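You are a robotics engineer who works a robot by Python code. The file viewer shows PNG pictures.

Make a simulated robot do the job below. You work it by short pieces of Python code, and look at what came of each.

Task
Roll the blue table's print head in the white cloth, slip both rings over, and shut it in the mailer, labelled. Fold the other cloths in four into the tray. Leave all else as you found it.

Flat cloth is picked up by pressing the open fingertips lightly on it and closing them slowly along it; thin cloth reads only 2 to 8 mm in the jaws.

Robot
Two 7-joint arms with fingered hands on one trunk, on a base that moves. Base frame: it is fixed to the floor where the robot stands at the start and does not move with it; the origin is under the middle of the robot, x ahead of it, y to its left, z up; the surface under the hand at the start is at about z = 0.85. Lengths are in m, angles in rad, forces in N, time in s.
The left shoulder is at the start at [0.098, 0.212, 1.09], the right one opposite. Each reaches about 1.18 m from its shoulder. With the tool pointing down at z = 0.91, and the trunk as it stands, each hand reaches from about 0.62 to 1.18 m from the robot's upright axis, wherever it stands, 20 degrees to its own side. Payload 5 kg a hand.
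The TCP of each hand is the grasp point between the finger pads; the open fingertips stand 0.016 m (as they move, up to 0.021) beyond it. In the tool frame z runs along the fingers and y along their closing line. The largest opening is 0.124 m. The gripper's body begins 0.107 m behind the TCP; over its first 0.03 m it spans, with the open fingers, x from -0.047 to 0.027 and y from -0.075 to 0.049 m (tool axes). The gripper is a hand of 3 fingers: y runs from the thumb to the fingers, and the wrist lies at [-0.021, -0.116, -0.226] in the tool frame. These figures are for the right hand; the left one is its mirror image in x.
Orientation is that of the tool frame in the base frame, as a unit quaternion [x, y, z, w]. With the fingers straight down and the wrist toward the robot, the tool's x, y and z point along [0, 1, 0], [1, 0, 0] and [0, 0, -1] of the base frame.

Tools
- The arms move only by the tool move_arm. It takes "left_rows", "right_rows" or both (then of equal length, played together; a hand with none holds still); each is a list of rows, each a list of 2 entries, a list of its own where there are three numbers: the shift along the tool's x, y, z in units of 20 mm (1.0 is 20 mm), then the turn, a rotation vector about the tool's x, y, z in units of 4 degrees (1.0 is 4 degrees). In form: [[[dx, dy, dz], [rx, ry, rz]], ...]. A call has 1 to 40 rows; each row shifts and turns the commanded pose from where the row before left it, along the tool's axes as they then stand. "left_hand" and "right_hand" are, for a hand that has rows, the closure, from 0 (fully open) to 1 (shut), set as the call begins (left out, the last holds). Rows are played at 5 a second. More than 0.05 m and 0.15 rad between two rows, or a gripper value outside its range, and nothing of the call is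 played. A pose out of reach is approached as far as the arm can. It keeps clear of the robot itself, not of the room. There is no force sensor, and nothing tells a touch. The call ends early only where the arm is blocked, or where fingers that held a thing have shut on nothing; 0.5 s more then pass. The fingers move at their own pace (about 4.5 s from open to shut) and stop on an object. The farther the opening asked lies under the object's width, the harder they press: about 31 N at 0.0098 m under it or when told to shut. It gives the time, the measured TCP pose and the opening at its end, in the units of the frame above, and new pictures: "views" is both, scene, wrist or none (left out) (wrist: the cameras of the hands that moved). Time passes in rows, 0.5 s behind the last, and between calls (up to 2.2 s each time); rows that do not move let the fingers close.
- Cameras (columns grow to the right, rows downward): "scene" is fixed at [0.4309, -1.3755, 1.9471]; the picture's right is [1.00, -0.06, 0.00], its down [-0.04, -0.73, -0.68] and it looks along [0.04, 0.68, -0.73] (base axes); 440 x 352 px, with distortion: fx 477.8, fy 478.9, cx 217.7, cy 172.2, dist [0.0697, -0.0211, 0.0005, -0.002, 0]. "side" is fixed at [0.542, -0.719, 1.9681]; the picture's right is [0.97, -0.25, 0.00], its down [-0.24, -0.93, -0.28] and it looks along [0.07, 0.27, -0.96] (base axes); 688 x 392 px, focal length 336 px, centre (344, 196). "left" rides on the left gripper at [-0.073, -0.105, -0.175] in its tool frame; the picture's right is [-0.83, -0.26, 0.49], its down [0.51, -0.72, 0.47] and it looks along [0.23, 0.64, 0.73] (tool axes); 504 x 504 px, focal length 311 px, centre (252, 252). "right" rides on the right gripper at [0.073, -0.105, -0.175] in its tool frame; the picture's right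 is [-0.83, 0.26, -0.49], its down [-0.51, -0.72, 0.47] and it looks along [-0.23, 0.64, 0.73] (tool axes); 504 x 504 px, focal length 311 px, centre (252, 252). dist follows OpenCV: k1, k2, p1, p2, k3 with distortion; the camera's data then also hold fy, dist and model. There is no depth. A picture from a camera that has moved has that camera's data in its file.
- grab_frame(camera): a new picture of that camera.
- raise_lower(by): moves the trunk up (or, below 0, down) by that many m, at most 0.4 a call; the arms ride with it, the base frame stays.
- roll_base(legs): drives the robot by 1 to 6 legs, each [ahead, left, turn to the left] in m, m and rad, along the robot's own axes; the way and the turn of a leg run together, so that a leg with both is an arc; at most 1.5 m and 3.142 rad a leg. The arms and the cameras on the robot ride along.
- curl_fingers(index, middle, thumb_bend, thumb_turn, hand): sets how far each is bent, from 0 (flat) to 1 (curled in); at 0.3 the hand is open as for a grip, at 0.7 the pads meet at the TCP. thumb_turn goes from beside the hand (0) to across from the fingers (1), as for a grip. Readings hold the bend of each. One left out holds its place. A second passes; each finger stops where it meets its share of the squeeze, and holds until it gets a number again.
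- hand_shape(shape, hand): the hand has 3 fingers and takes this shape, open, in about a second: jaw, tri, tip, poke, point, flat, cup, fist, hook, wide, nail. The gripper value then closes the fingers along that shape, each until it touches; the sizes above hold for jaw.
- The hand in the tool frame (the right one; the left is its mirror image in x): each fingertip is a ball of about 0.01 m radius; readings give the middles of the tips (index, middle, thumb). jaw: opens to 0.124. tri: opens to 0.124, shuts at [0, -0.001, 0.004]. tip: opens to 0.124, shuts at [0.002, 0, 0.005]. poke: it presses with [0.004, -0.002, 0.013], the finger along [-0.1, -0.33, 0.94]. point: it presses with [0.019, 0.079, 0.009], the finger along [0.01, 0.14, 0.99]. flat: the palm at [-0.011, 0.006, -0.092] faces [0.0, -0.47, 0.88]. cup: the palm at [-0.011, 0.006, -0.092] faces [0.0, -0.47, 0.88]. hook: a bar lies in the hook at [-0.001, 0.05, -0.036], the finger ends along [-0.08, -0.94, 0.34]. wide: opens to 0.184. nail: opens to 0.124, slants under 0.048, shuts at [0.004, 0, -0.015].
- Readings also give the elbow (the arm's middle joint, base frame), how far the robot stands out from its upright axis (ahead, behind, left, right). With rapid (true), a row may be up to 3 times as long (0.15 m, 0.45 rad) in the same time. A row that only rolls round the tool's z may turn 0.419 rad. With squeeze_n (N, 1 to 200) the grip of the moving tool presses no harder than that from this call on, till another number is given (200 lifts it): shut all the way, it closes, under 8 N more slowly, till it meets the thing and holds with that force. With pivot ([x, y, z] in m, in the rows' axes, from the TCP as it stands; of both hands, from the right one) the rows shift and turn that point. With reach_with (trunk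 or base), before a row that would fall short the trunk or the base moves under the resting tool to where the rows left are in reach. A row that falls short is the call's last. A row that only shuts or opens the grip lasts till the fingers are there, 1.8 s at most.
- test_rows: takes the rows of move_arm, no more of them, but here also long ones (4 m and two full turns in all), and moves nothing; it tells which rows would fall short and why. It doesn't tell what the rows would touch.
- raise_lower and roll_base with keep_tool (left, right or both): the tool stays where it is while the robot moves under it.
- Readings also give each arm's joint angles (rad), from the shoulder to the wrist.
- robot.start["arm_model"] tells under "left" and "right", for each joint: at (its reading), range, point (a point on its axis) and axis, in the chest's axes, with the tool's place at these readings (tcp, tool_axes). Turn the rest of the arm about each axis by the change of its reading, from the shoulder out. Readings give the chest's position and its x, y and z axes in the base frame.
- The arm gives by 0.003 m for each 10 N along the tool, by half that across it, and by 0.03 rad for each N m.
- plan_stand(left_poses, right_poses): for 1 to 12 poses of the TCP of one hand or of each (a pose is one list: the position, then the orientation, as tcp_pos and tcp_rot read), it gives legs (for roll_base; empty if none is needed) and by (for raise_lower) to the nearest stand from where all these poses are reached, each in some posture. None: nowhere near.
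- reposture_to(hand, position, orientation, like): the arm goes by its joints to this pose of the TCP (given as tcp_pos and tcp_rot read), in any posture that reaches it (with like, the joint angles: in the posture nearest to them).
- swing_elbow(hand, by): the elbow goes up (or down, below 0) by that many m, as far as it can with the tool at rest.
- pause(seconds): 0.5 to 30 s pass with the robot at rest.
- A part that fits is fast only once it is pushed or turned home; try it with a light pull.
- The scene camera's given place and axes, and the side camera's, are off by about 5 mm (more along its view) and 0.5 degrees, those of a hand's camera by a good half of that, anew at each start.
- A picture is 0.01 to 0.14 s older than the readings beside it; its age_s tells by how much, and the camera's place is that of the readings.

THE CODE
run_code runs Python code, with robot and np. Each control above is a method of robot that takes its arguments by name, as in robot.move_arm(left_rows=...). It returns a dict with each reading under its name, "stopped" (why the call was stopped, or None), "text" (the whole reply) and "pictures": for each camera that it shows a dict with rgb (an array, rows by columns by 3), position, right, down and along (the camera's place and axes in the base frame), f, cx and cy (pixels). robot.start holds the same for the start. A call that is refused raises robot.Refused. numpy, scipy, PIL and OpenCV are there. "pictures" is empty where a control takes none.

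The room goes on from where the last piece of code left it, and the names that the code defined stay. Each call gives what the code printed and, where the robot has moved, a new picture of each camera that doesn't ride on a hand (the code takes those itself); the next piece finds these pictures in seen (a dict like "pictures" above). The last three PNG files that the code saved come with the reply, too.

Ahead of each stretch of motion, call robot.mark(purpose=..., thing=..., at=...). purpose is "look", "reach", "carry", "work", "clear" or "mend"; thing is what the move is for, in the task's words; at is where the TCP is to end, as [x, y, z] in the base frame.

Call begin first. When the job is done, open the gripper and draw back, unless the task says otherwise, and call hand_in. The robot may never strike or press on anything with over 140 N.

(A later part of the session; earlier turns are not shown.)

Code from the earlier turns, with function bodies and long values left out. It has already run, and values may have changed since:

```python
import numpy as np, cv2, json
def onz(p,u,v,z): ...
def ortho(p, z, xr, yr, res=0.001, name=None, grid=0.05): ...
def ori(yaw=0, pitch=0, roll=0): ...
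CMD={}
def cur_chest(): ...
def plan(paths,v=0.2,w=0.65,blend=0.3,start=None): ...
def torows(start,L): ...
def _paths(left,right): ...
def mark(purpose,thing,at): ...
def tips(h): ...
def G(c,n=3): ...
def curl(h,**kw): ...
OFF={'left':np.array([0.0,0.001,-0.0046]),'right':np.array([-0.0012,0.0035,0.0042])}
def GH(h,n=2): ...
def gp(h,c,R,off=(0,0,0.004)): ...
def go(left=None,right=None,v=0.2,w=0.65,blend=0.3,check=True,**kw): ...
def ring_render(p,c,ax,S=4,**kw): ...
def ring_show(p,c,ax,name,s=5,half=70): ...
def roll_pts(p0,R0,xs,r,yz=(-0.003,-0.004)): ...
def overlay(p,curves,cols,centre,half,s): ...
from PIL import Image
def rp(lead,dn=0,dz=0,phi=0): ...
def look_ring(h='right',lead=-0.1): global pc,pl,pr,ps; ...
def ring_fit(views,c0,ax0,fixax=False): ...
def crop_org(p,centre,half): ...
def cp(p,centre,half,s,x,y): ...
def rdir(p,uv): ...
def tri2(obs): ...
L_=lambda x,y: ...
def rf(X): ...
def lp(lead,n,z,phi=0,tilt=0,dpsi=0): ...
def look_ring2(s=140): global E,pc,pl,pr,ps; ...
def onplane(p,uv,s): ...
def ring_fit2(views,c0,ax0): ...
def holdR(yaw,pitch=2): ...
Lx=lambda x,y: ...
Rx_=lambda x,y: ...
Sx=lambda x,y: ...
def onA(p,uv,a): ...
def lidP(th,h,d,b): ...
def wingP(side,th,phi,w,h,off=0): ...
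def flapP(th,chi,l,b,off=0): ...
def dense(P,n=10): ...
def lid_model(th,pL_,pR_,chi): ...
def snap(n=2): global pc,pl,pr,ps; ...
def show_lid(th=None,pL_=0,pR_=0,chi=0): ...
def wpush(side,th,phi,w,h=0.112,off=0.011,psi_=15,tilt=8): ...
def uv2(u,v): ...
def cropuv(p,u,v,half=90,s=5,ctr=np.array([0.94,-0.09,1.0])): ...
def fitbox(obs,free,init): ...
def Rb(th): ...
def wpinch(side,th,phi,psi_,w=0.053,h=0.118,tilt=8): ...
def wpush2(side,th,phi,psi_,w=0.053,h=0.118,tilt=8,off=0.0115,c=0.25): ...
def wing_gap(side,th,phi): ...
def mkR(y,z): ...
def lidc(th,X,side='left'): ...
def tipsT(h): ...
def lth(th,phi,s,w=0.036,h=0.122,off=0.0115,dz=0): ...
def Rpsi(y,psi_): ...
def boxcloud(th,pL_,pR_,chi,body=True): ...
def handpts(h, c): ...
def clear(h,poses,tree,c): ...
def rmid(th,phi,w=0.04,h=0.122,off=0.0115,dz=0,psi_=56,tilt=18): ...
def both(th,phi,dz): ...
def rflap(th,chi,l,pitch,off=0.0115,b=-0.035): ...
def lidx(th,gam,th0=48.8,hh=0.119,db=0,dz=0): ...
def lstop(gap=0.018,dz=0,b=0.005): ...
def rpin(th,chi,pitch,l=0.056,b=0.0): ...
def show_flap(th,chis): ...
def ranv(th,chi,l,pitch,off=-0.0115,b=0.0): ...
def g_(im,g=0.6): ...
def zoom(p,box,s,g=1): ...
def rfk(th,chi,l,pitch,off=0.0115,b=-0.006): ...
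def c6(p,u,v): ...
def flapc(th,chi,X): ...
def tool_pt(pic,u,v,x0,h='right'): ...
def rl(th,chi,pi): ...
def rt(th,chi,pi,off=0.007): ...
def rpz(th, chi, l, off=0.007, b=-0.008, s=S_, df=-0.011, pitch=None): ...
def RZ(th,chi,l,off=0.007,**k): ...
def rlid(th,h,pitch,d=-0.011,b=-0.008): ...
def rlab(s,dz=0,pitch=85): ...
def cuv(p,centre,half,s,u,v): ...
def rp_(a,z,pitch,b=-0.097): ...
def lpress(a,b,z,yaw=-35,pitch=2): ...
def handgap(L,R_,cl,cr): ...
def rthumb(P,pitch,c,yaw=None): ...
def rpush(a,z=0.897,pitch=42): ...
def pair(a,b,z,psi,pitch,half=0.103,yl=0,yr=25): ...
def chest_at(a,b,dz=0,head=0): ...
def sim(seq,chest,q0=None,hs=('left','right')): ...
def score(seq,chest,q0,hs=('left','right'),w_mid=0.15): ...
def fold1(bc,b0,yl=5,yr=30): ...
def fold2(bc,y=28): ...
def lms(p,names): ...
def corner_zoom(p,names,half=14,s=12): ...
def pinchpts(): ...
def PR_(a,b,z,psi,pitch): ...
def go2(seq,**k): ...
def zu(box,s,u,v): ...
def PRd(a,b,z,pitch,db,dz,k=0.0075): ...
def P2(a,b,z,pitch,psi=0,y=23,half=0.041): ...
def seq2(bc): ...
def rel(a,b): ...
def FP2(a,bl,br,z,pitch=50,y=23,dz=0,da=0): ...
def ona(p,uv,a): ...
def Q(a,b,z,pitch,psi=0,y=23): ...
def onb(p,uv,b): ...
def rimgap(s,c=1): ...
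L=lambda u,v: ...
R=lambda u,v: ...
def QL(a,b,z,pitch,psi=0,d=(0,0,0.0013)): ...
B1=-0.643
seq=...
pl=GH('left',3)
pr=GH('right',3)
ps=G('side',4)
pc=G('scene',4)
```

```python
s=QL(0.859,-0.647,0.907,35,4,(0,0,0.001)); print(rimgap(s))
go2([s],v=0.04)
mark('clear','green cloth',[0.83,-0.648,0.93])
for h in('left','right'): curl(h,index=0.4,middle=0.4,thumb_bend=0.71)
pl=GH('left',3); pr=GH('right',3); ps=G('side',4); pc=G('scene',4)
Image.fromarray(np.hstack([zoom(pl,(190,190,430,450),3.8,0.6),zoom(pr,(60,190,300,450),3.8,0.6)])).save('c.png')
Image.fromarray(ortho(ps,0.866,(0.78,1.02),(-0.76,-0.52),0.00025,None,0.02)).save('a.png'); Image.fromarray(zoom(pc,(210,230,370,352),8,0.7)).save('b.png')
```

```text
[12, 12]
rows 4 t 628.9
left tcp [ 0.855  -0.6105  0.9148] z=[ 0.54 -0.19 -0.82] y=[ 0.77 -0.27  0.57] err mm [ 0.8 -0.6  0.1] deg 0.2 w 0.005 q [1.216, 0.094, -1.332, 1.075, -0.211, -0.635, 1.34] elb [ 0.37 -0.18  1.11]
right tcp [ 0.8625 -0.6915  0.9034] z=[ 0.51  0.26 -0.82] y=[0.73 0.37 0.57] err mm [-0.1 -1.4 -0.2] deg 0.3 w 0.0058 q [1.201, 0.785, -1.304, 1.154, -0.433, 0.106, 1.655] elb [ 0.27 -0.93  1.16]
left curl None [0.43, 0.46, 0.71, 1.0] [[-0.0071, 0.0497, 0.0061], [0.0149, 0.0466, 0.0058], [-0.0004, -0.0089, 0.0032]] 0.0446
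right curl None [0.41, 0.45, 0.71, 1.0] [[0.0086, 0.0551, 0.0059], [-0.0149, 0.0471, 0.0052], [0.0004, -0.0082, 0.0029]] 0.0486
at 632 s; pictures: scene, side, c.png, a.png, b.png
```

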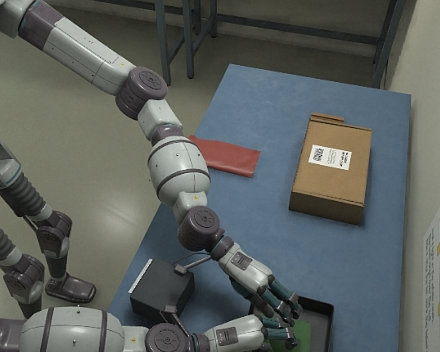

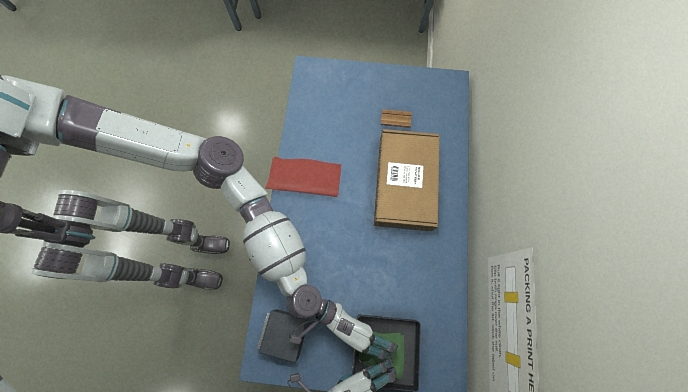

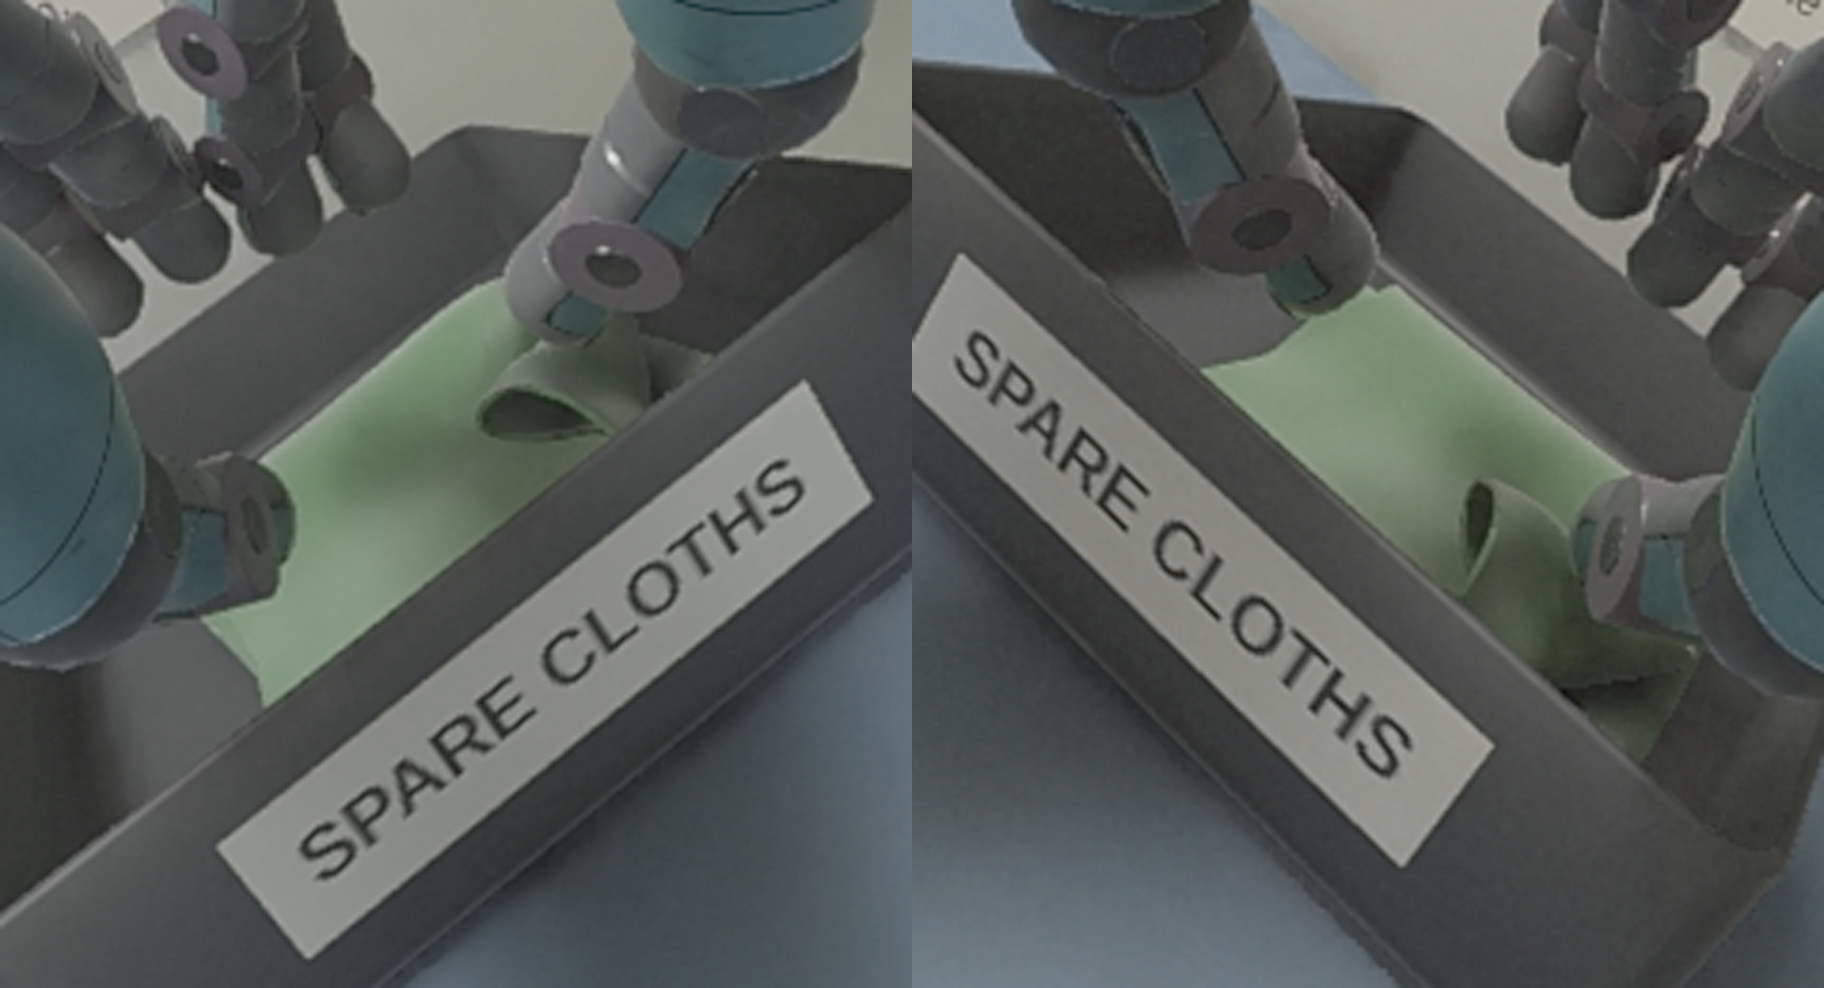

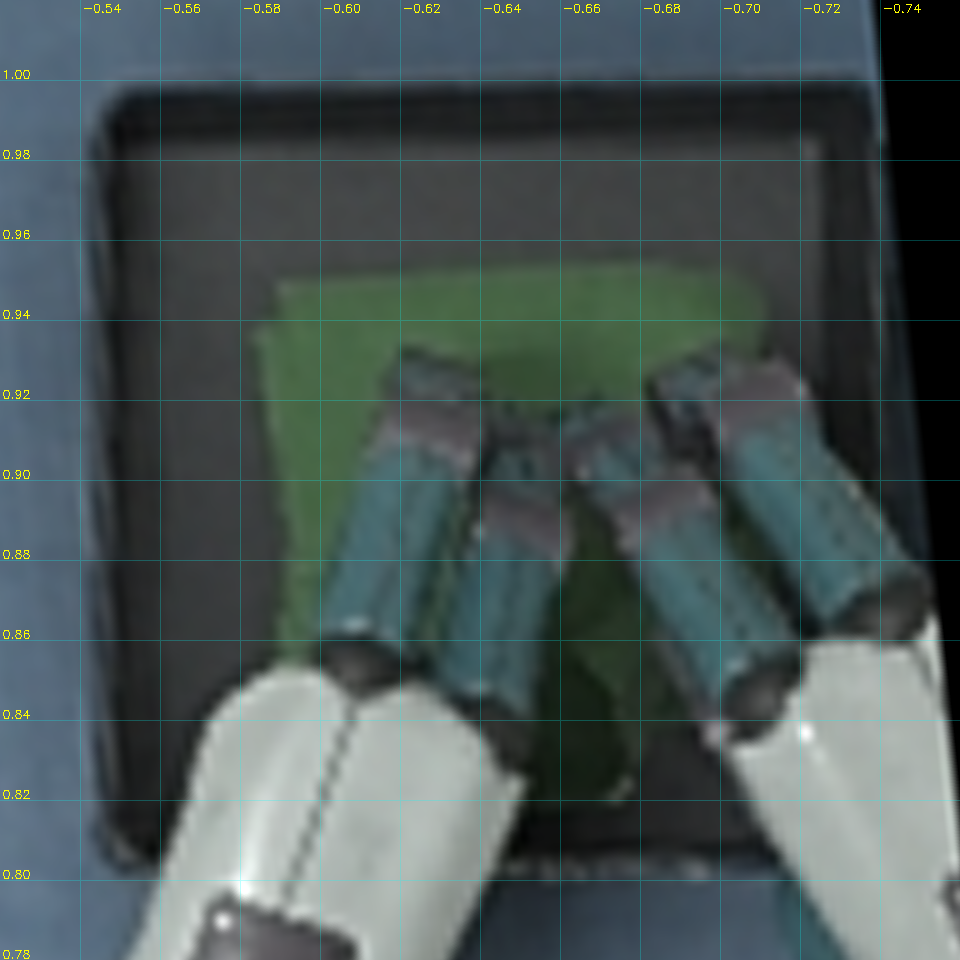

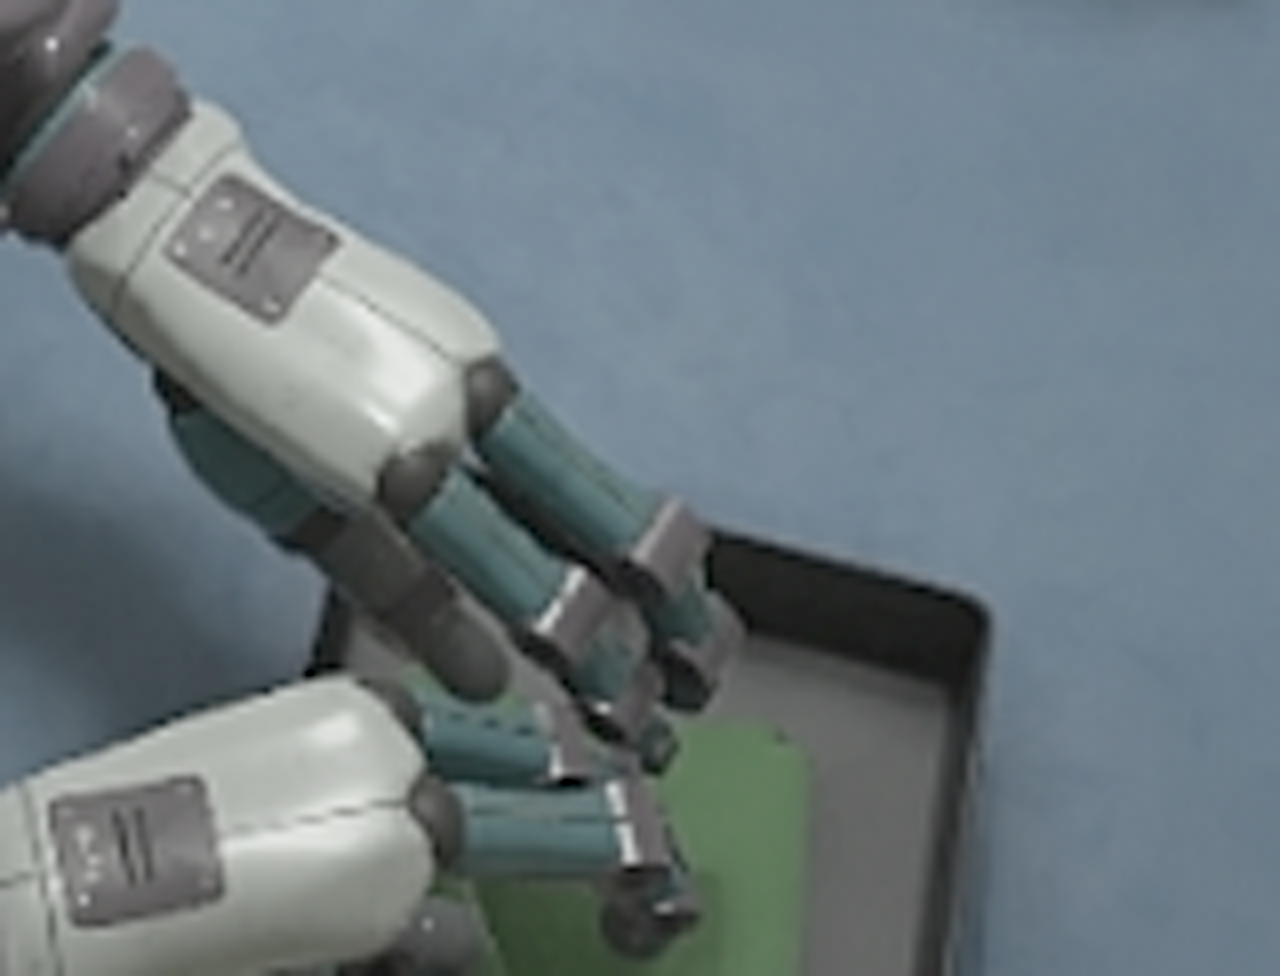

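```python
pl=GH('left',6); pr=GH('right',6)
bl=(290,250,400,330); br=(185,295,285,400)
Image.fromarray(zoom(pl,bl,13,0.6)).save('a.png'); Image.fromarray(zoom(pr,br,12,0.6)).save('b.png')
L=lambda u,v:(pl,zu((190,190),3.8,u,v)); R=lambda u,v:(pr,zu((60,190),3.8,u-912,v))
print(tri2([L(478,420),R(1470,490)]),tri2([L(610,432),R(1468,592)]))
for h in('left','right'): print(h,(tips(h)+OFF[h]).round(4))
```

```text
(array([ 0.86470686, -0.65778902,  0.88266827]), [1.0, 1.0]) (array([ 0.84345901, -0.67296421,  0.87726532]), [0.3, 0.3])
left [[ 0.8973 -0.6331  0.939 ]
 [ 0.9057 -0.6108  0.9385]
 [ 0.8496 -0.6087  0.9047]]
right [[ 0.8982 -0.6575  0.9357]
 [ 0.9026 -0.6816  0.9318]
 [ 0.854  -0.689   0.902 ]]
at 632 s; pictures: a.png, b.png
```

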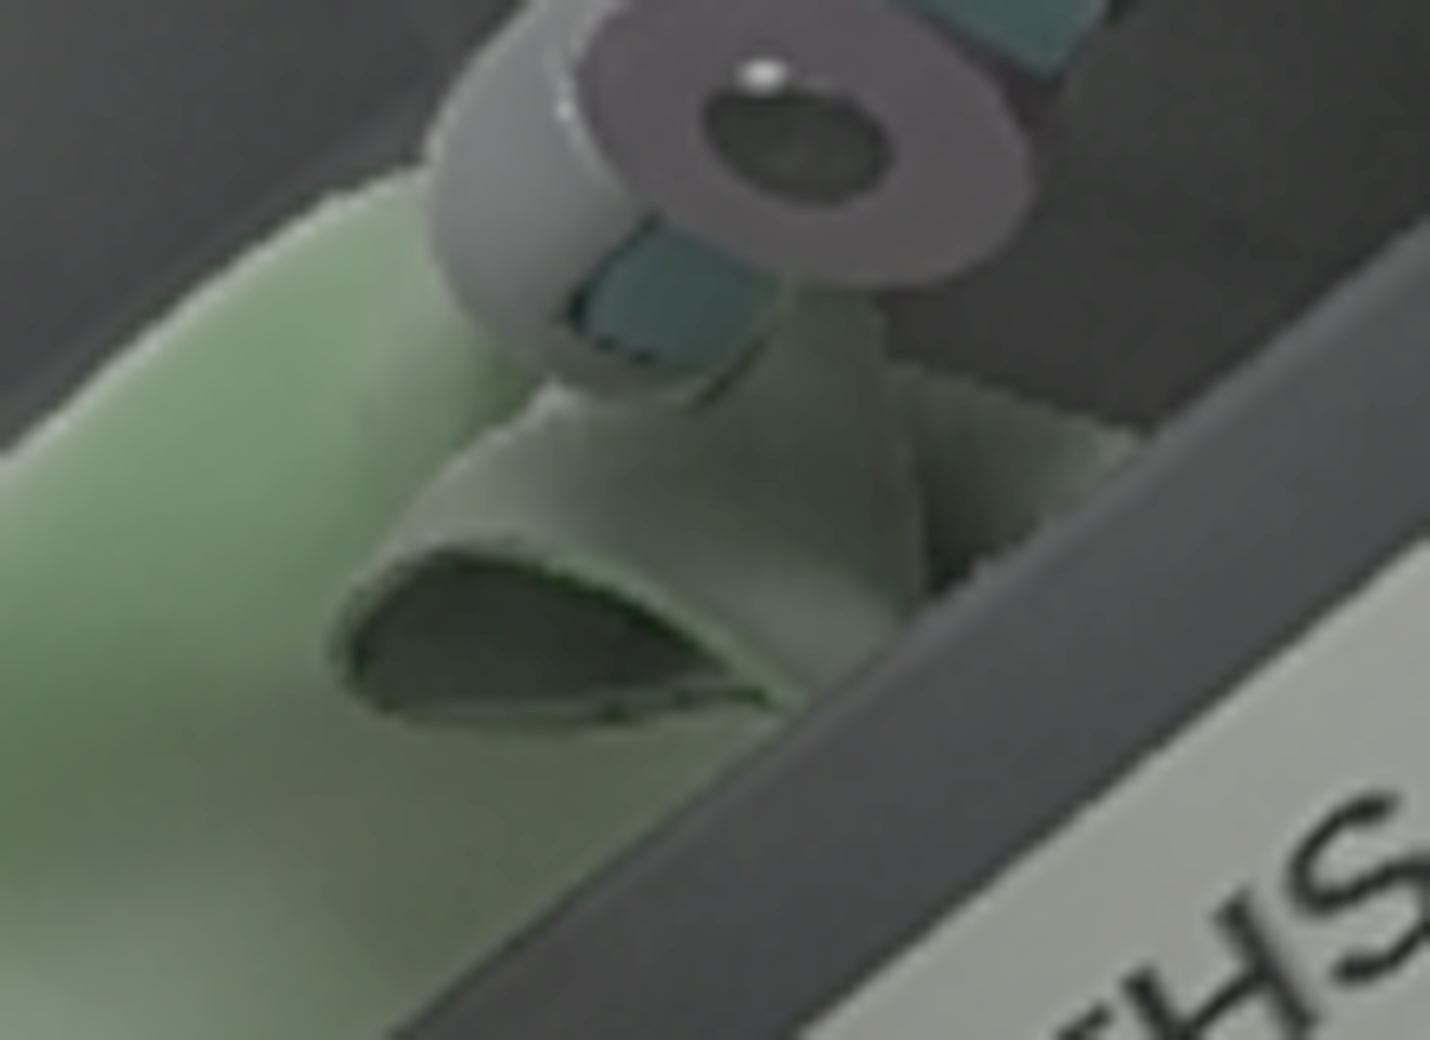

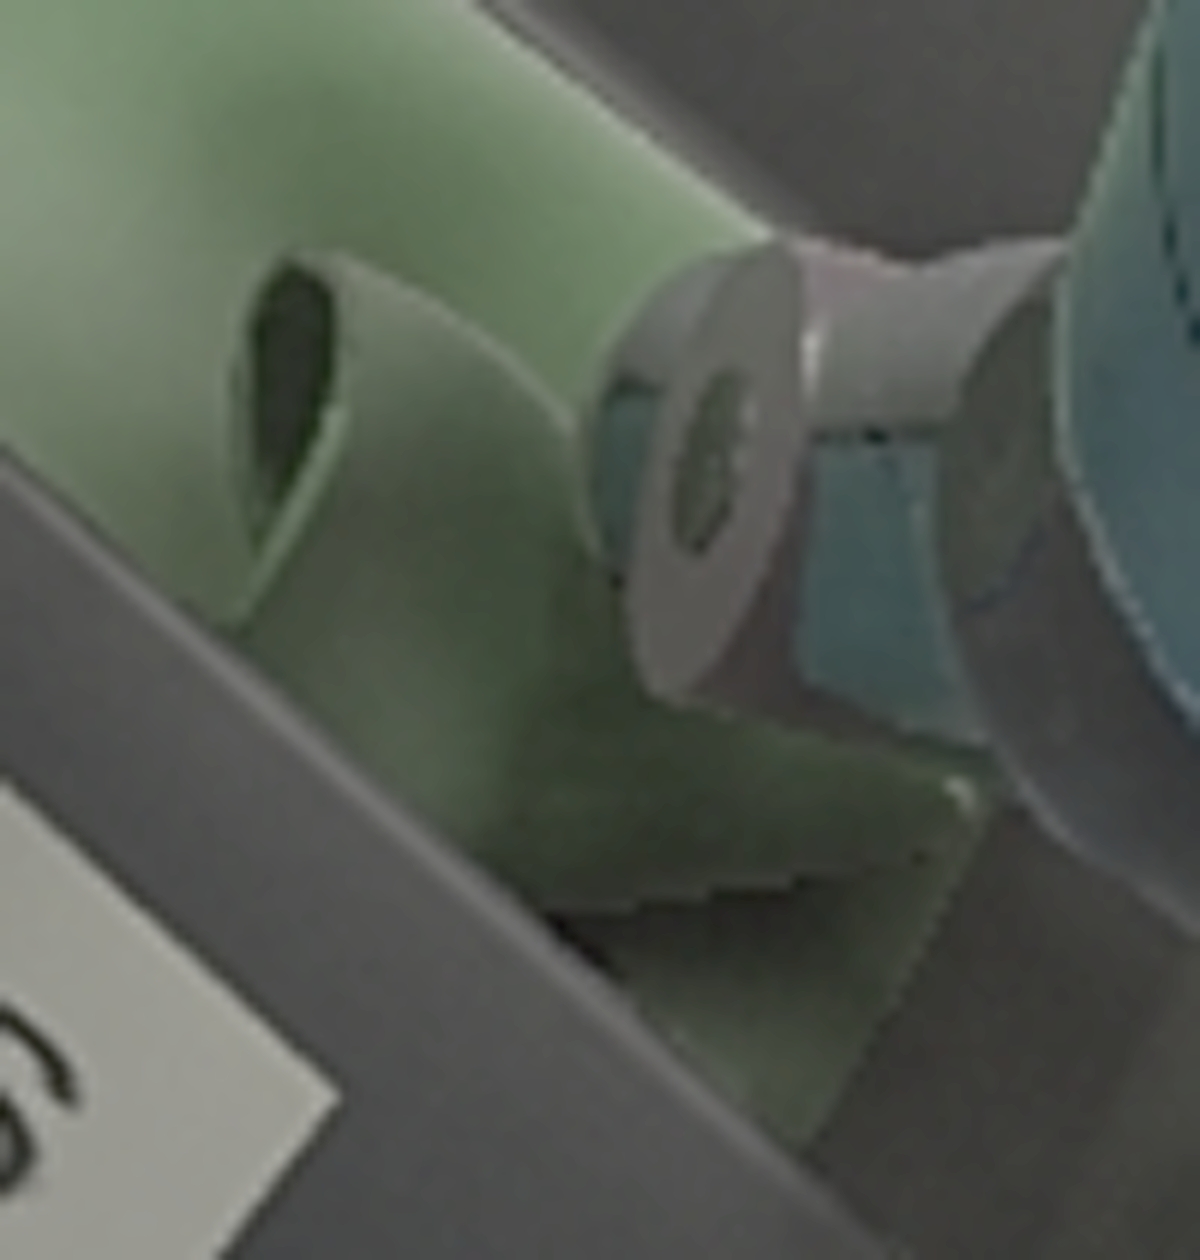

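```python
l,r_=CMD['left'],CMD['right']
go(left=[(l[0]+[-0.01,0.02,0.035],l[1]),gp('left',[0.80,-0.50,0.99],ori(-20,40,0))],right=[(r_[0]+[-0.003,0,0.03],r_[1]),gp('right',[0.865,-0.665,0.965],ori(15,20,0))],v=0.12,w=0.5,blend=0.5)
pl=GH('left',3); pr=GH('right',3); ps=G('side',4); pc=G('scene',4)
Image.fromarray(np.hstack([zoom(pl,(0,0,504,504),1.8,0.7),zoom(pr,(0,0,504,504),1.8,0.7)])).save('c.png')
Image.fromarray(ortho(ps,0.866,(0.78,1.02),(-0.76,-0.52),0.00025,None,0.02)).save('a.png'); Image.fromarray(zoom(pc,(210,230,370,352),8,0.7)).save('b.png')
```

```text
rows 9 t 633.9
left tcp [ 0.7988 -0.5013  0.9967] z=[ 0.61 -0.22 -0.77] y=[ 0.72 -0.26  0.64] err mm [ 0.5 -0.9  0.2] deg 0.2 w 0.0494 q [1.189, 0.41, -1.292, 1.55, -0.199, -0.747, 1.312] elb [ 0.35 -0.03  1.11]
right tcp [ 0.8682 -0.6715  0.9636] z=[ 0.33  0.09 -0.94] y=[0.91 0.24 0.34] err mm [ 0.7 -1.8  0.5] deg 0.3 w 0.0502 q [1.936, 0.637, -2.389, 1.302, 0.052, -0.192, 2.026] elb [ 0.36 -0.88  1.39]
at 634 s; pictures: scene, side, c.png, a.png, b.png
```

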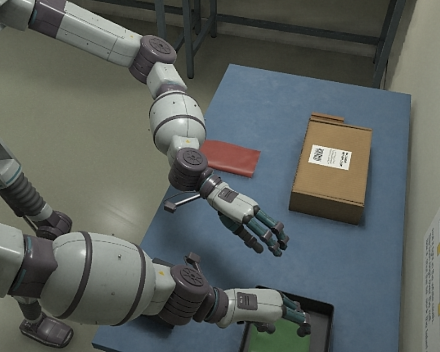

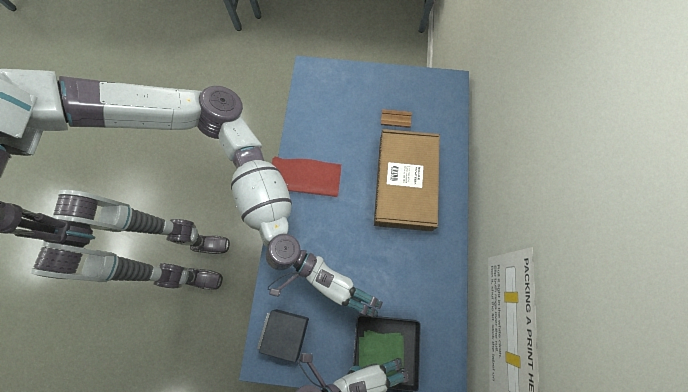

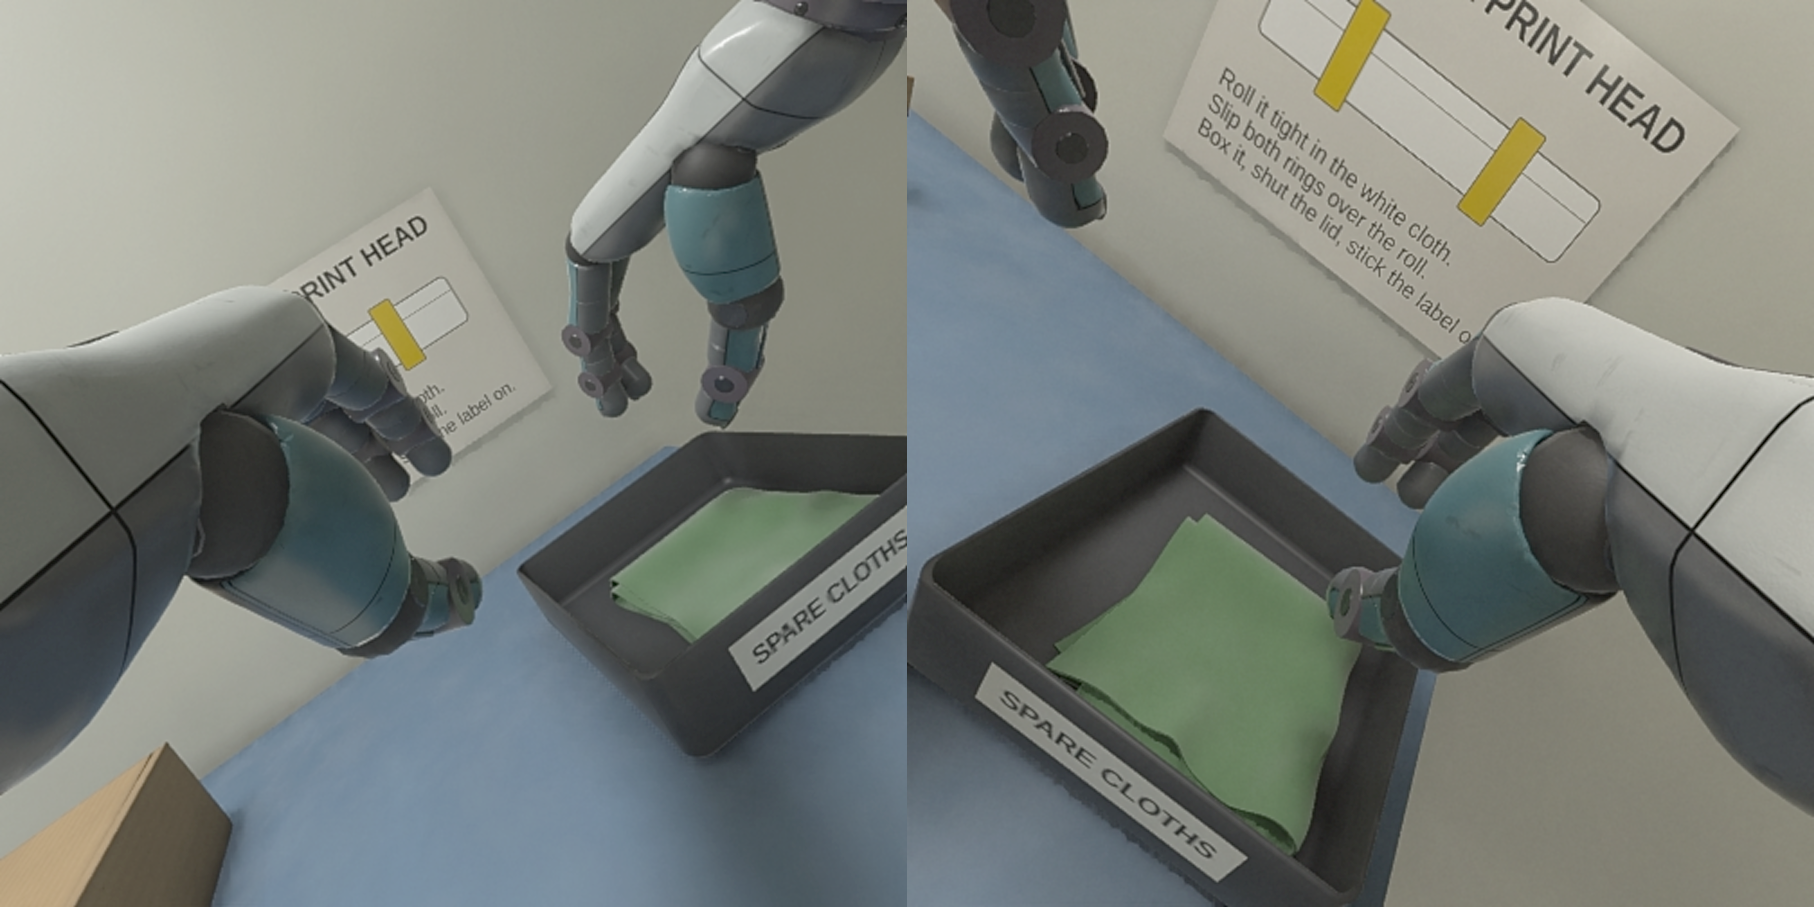

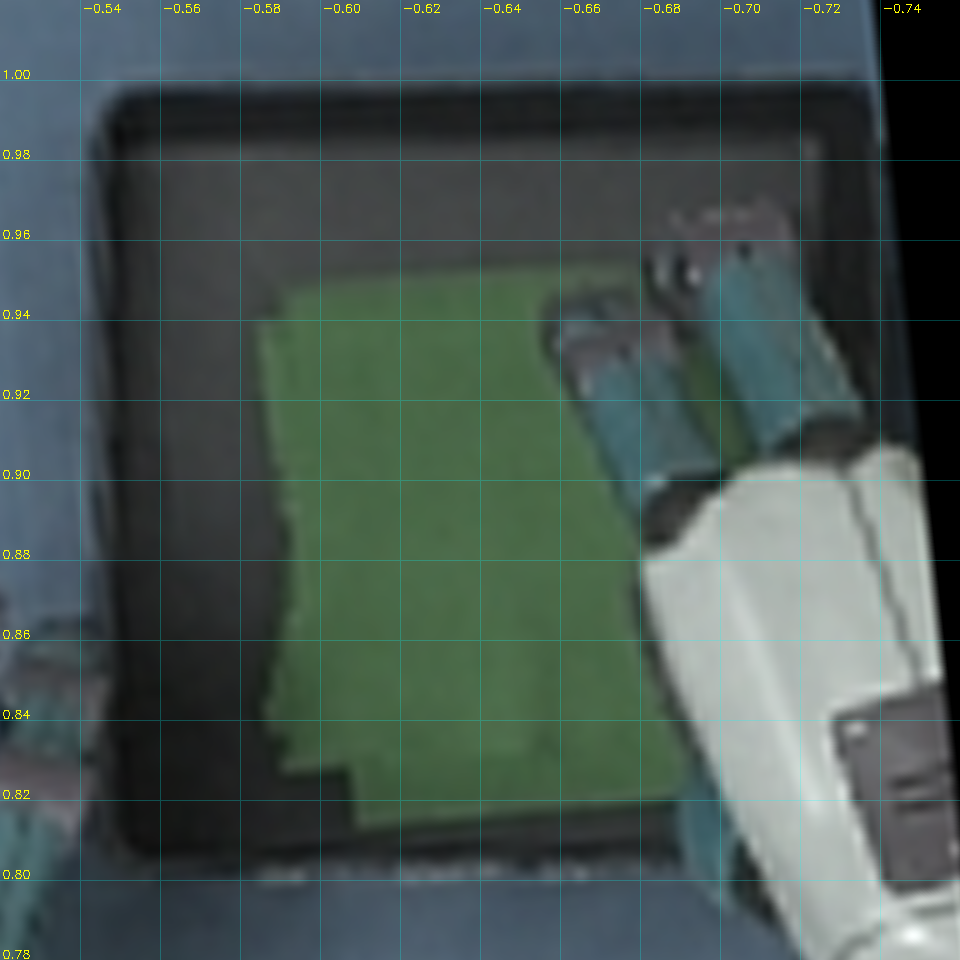

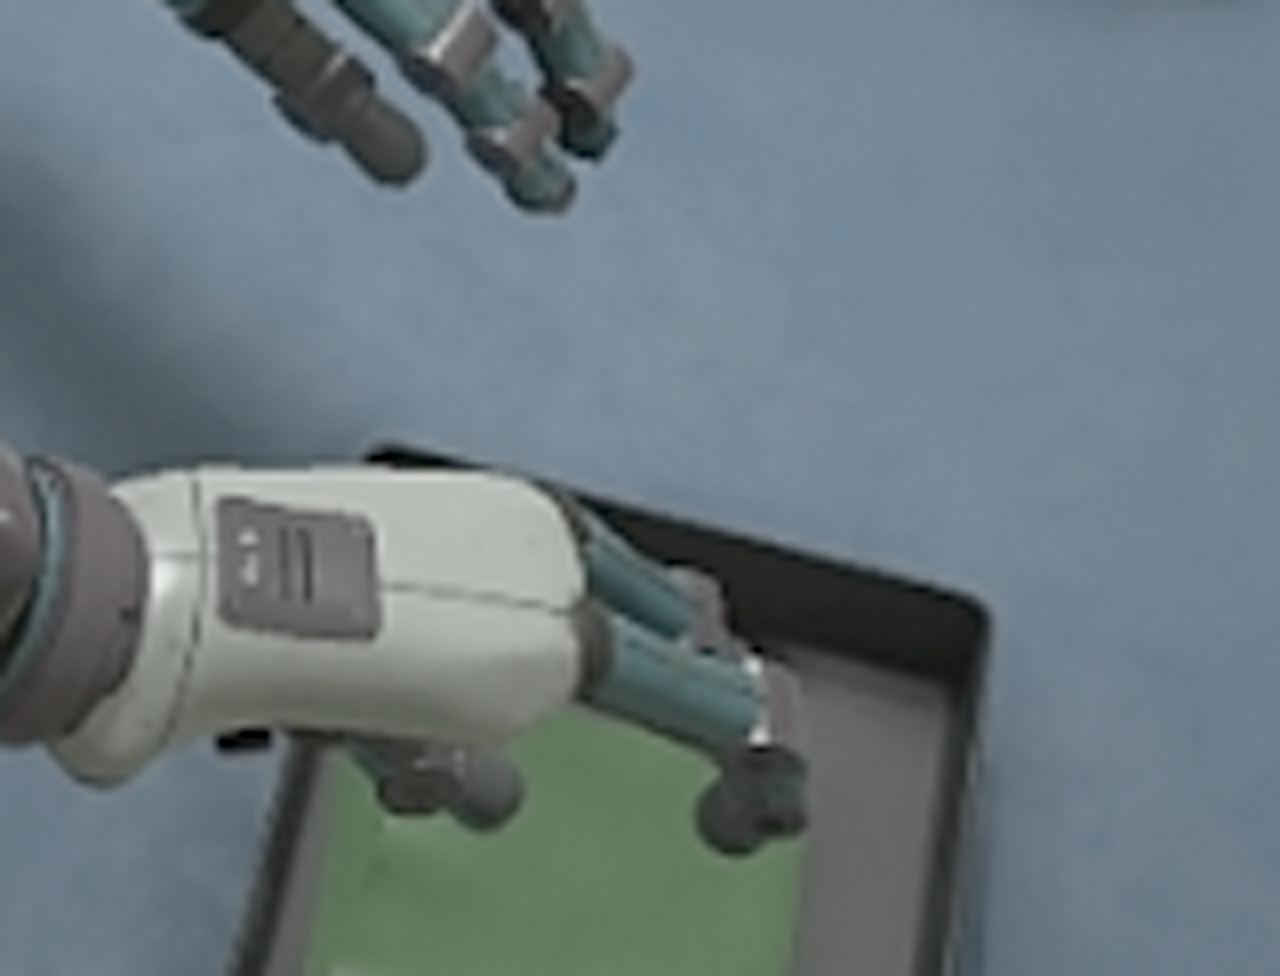

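```python
BL_,BR_=-0.069,-0.149
s1={'left':gp('left',[0.70,-0.33,1.02],ori(-22,45,0)),'right':gp('right',[0.75,-0.51,1.04],ori(19,36,0))}
s2={'left':gp('left',[0.55,-0.14,1.01],ori(-23,49,0)),'right':gp('right',[0.57,-0.27,1.02],ori(22,47,0))}
s3=FP2(0.462,BL_+0.006,BR_-0.006,0.94)
seq=[s1,s2,s3]
_=sim(seq+[FP2(0.474,BL_,BR_,0.858)],cur_chest())
pl_=plan(_paths([s['left'] for s in seq],[s['right'] for s in seq]),0.2,0.65,0.5)
print([handgap(l,r,0.5,0.5)[0] for l,r in zip(pl_['left'],pl_['right'])])
print(robot.test_rows(left_rows=torows(CMD['left'],pl_['left']),right_rows=torows(CMD['right'],pl_['right']))['text'][:400])
```

```text
l [ 0.7  -0.33  1.03] err 0.000 q [ 0.99  0.82 -1.14  1.95 -0.3  -0.65  1.37] marg 0.57 j4 elb [0.22 0.14 1.12] wr [ 0.48 -0.22  1.1 ]
l [ 0.55 -0.14  1.02] err 0.000 q [ 0.3   1.25 -0.62  2.18 -0.91 -0.42  1.96] marg 0.33 j4 elb [0.01 0.26 1.19] wr [ 0.33 -0.02  1.08]
l [ 0.45 -0.06  0.94] err 0.000 q [-0.25  1.38 -0.38  2.13 -1.6  -0.62  2.6 ] marg 0.39 j4 elb [-0.05  0.28  1.25] wr [0.23 0.05 0.99]
l [ 0.46 -0.07  0.86] err 0.000 q [-0.01  1.23 -0.64  1.95 -1.77 -0.6   2.68] marg 0.32 j7 elb [-0.04  0.26  1.18] wr [0.24 0.05 0.91]
r [ 0.75 -0.52  1.04] err 0.000 q [ 1.55  0.86 -1.71  1.83 -0.09 -0.66  1.61] marg 0.68 j4 elb [ 0.29 -0.95  1.27] wr [ 0.54 -0.61  1.15]
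r [ 0.57 -0.28  1.02] err 0.000 q [ 1.09  0.54 -1.48  2.09 -0.51 -1.13  1.47] marg 0.43 j4 elb [ 0.29 -0.83  1.09] wr [ 0.35 -0.39  1.09]
r [ 0.45 -0.16  0.93] err 0.000 q [ 0.77  0.3  -1.5   1.97 -0.88 -1.17  1.42] marg 0.54 j4 elb [ 0.21 -0.72  0.96] wr [ 0.24 -0.28  0.99]
r [ 0.47 -0.15  0.85] err 0.000 q [ 0.67  0.27 -1.46  1.78 -1.03 -1.04  1.55] marg 0.67 j2 elb [ 0.17 -0.71  0.94] wr [ 0.25 -0.27  0.9 ]
[122, 123, 124, 125, 127, 127, 124, 117, 110, 102, 94, 87, 79, 71, 63, 54, 45, 37, 32, 30]
every row is in reach
left fingertips at the last pose, as now bent (base frame): [[0.425, -0.251, 0.978], [0.441, -0.234, 0.978], [0.399, -0.217, 0.931]]
right fingertips at the last pose, as now bent (base frame): [[0.41, -0.298, 0.969], [0.411, -0.322, 0.969], [0.367, -0.309, 0.921]]
at 634 s; pictures: scene, side
```

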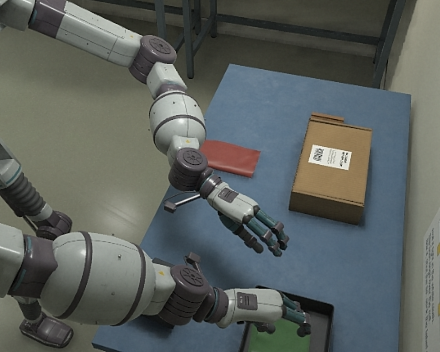

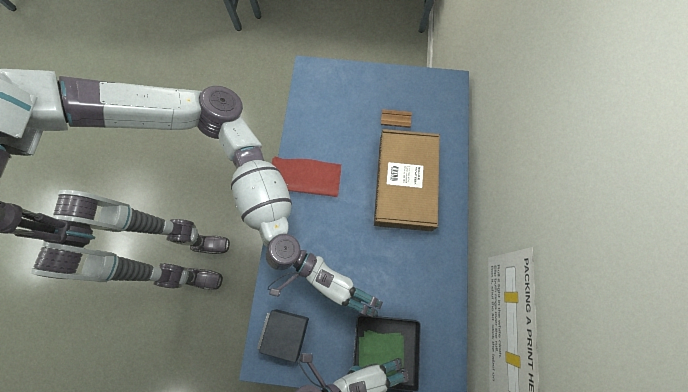

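```python
mark('reach','red cloth',[0.46,-0.109,0.94])
for h in('left','right'): curl(h,index=0.7,middle=0.7,thumb_bend=0.15)
go2(seq,v=0.2,w=0.65,blend=0.5)
ps=G('side',6); pc=G('scene',6); pl=GH('left',4); pr=GH('right',4)
bl=(220,280,460,460); br=(50,280,290,460); bs=(255,148,355,208); bc_=(168,125,268,190)
Image.fromarray(zoom(pl,bl,7)).save('a.png')
Image.fromarray(zoom(pr,br,7)).save('b.png')
Image.fromarray(np.vstack([zoom(ps,bs,14),zoom(pc,bc_,14)])).save('c.png')
```

```text
left curl None [0.6, 0.61, 0.27, 1.0] [[-0.0091, 0.0201, 0.0065], [0.0164, 0.0219, 0.008], [0.011, -0.0823, -0.0032]] 0.091
right curl None [0.62, 0.62, 0.15, 1.0] [[0.0078, 0.0189, 0.0068], [-0.0159, 0.0205, 0.0086], [-0.0107, -0.0833, -0.0043]] 0.09
rows 20 t 641.3
left tcp [ 0.4522 -0.0654  0.9392] z=[ 0.7  -0.3  -0.64] y=[ 0.59 -0.25  0.77] err mm [ 0.7 -1.6  0.6] deg 0.1 w 0.0816 q [0.271, 1.475, -0.958, 2.129, -1.539, -0.733, 2.601] elb [-0.01  0.29  1.28]
right tcp [ 0.4551 -0.161   0.9298] z=[ 0.71  0.29 -0.64] y=[0.59 0.25 0.77] err mm [ 0.5 -1.2  0.3] deg 0.3 w 0.082 q [1.281, 0.204, -2.011, 1.97, -0.634, -1.553, 1.812] elb [ 0.37 -0.68  1.11]
at 641 s; pictures: scene, side, a.png, b.png, c.png
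```

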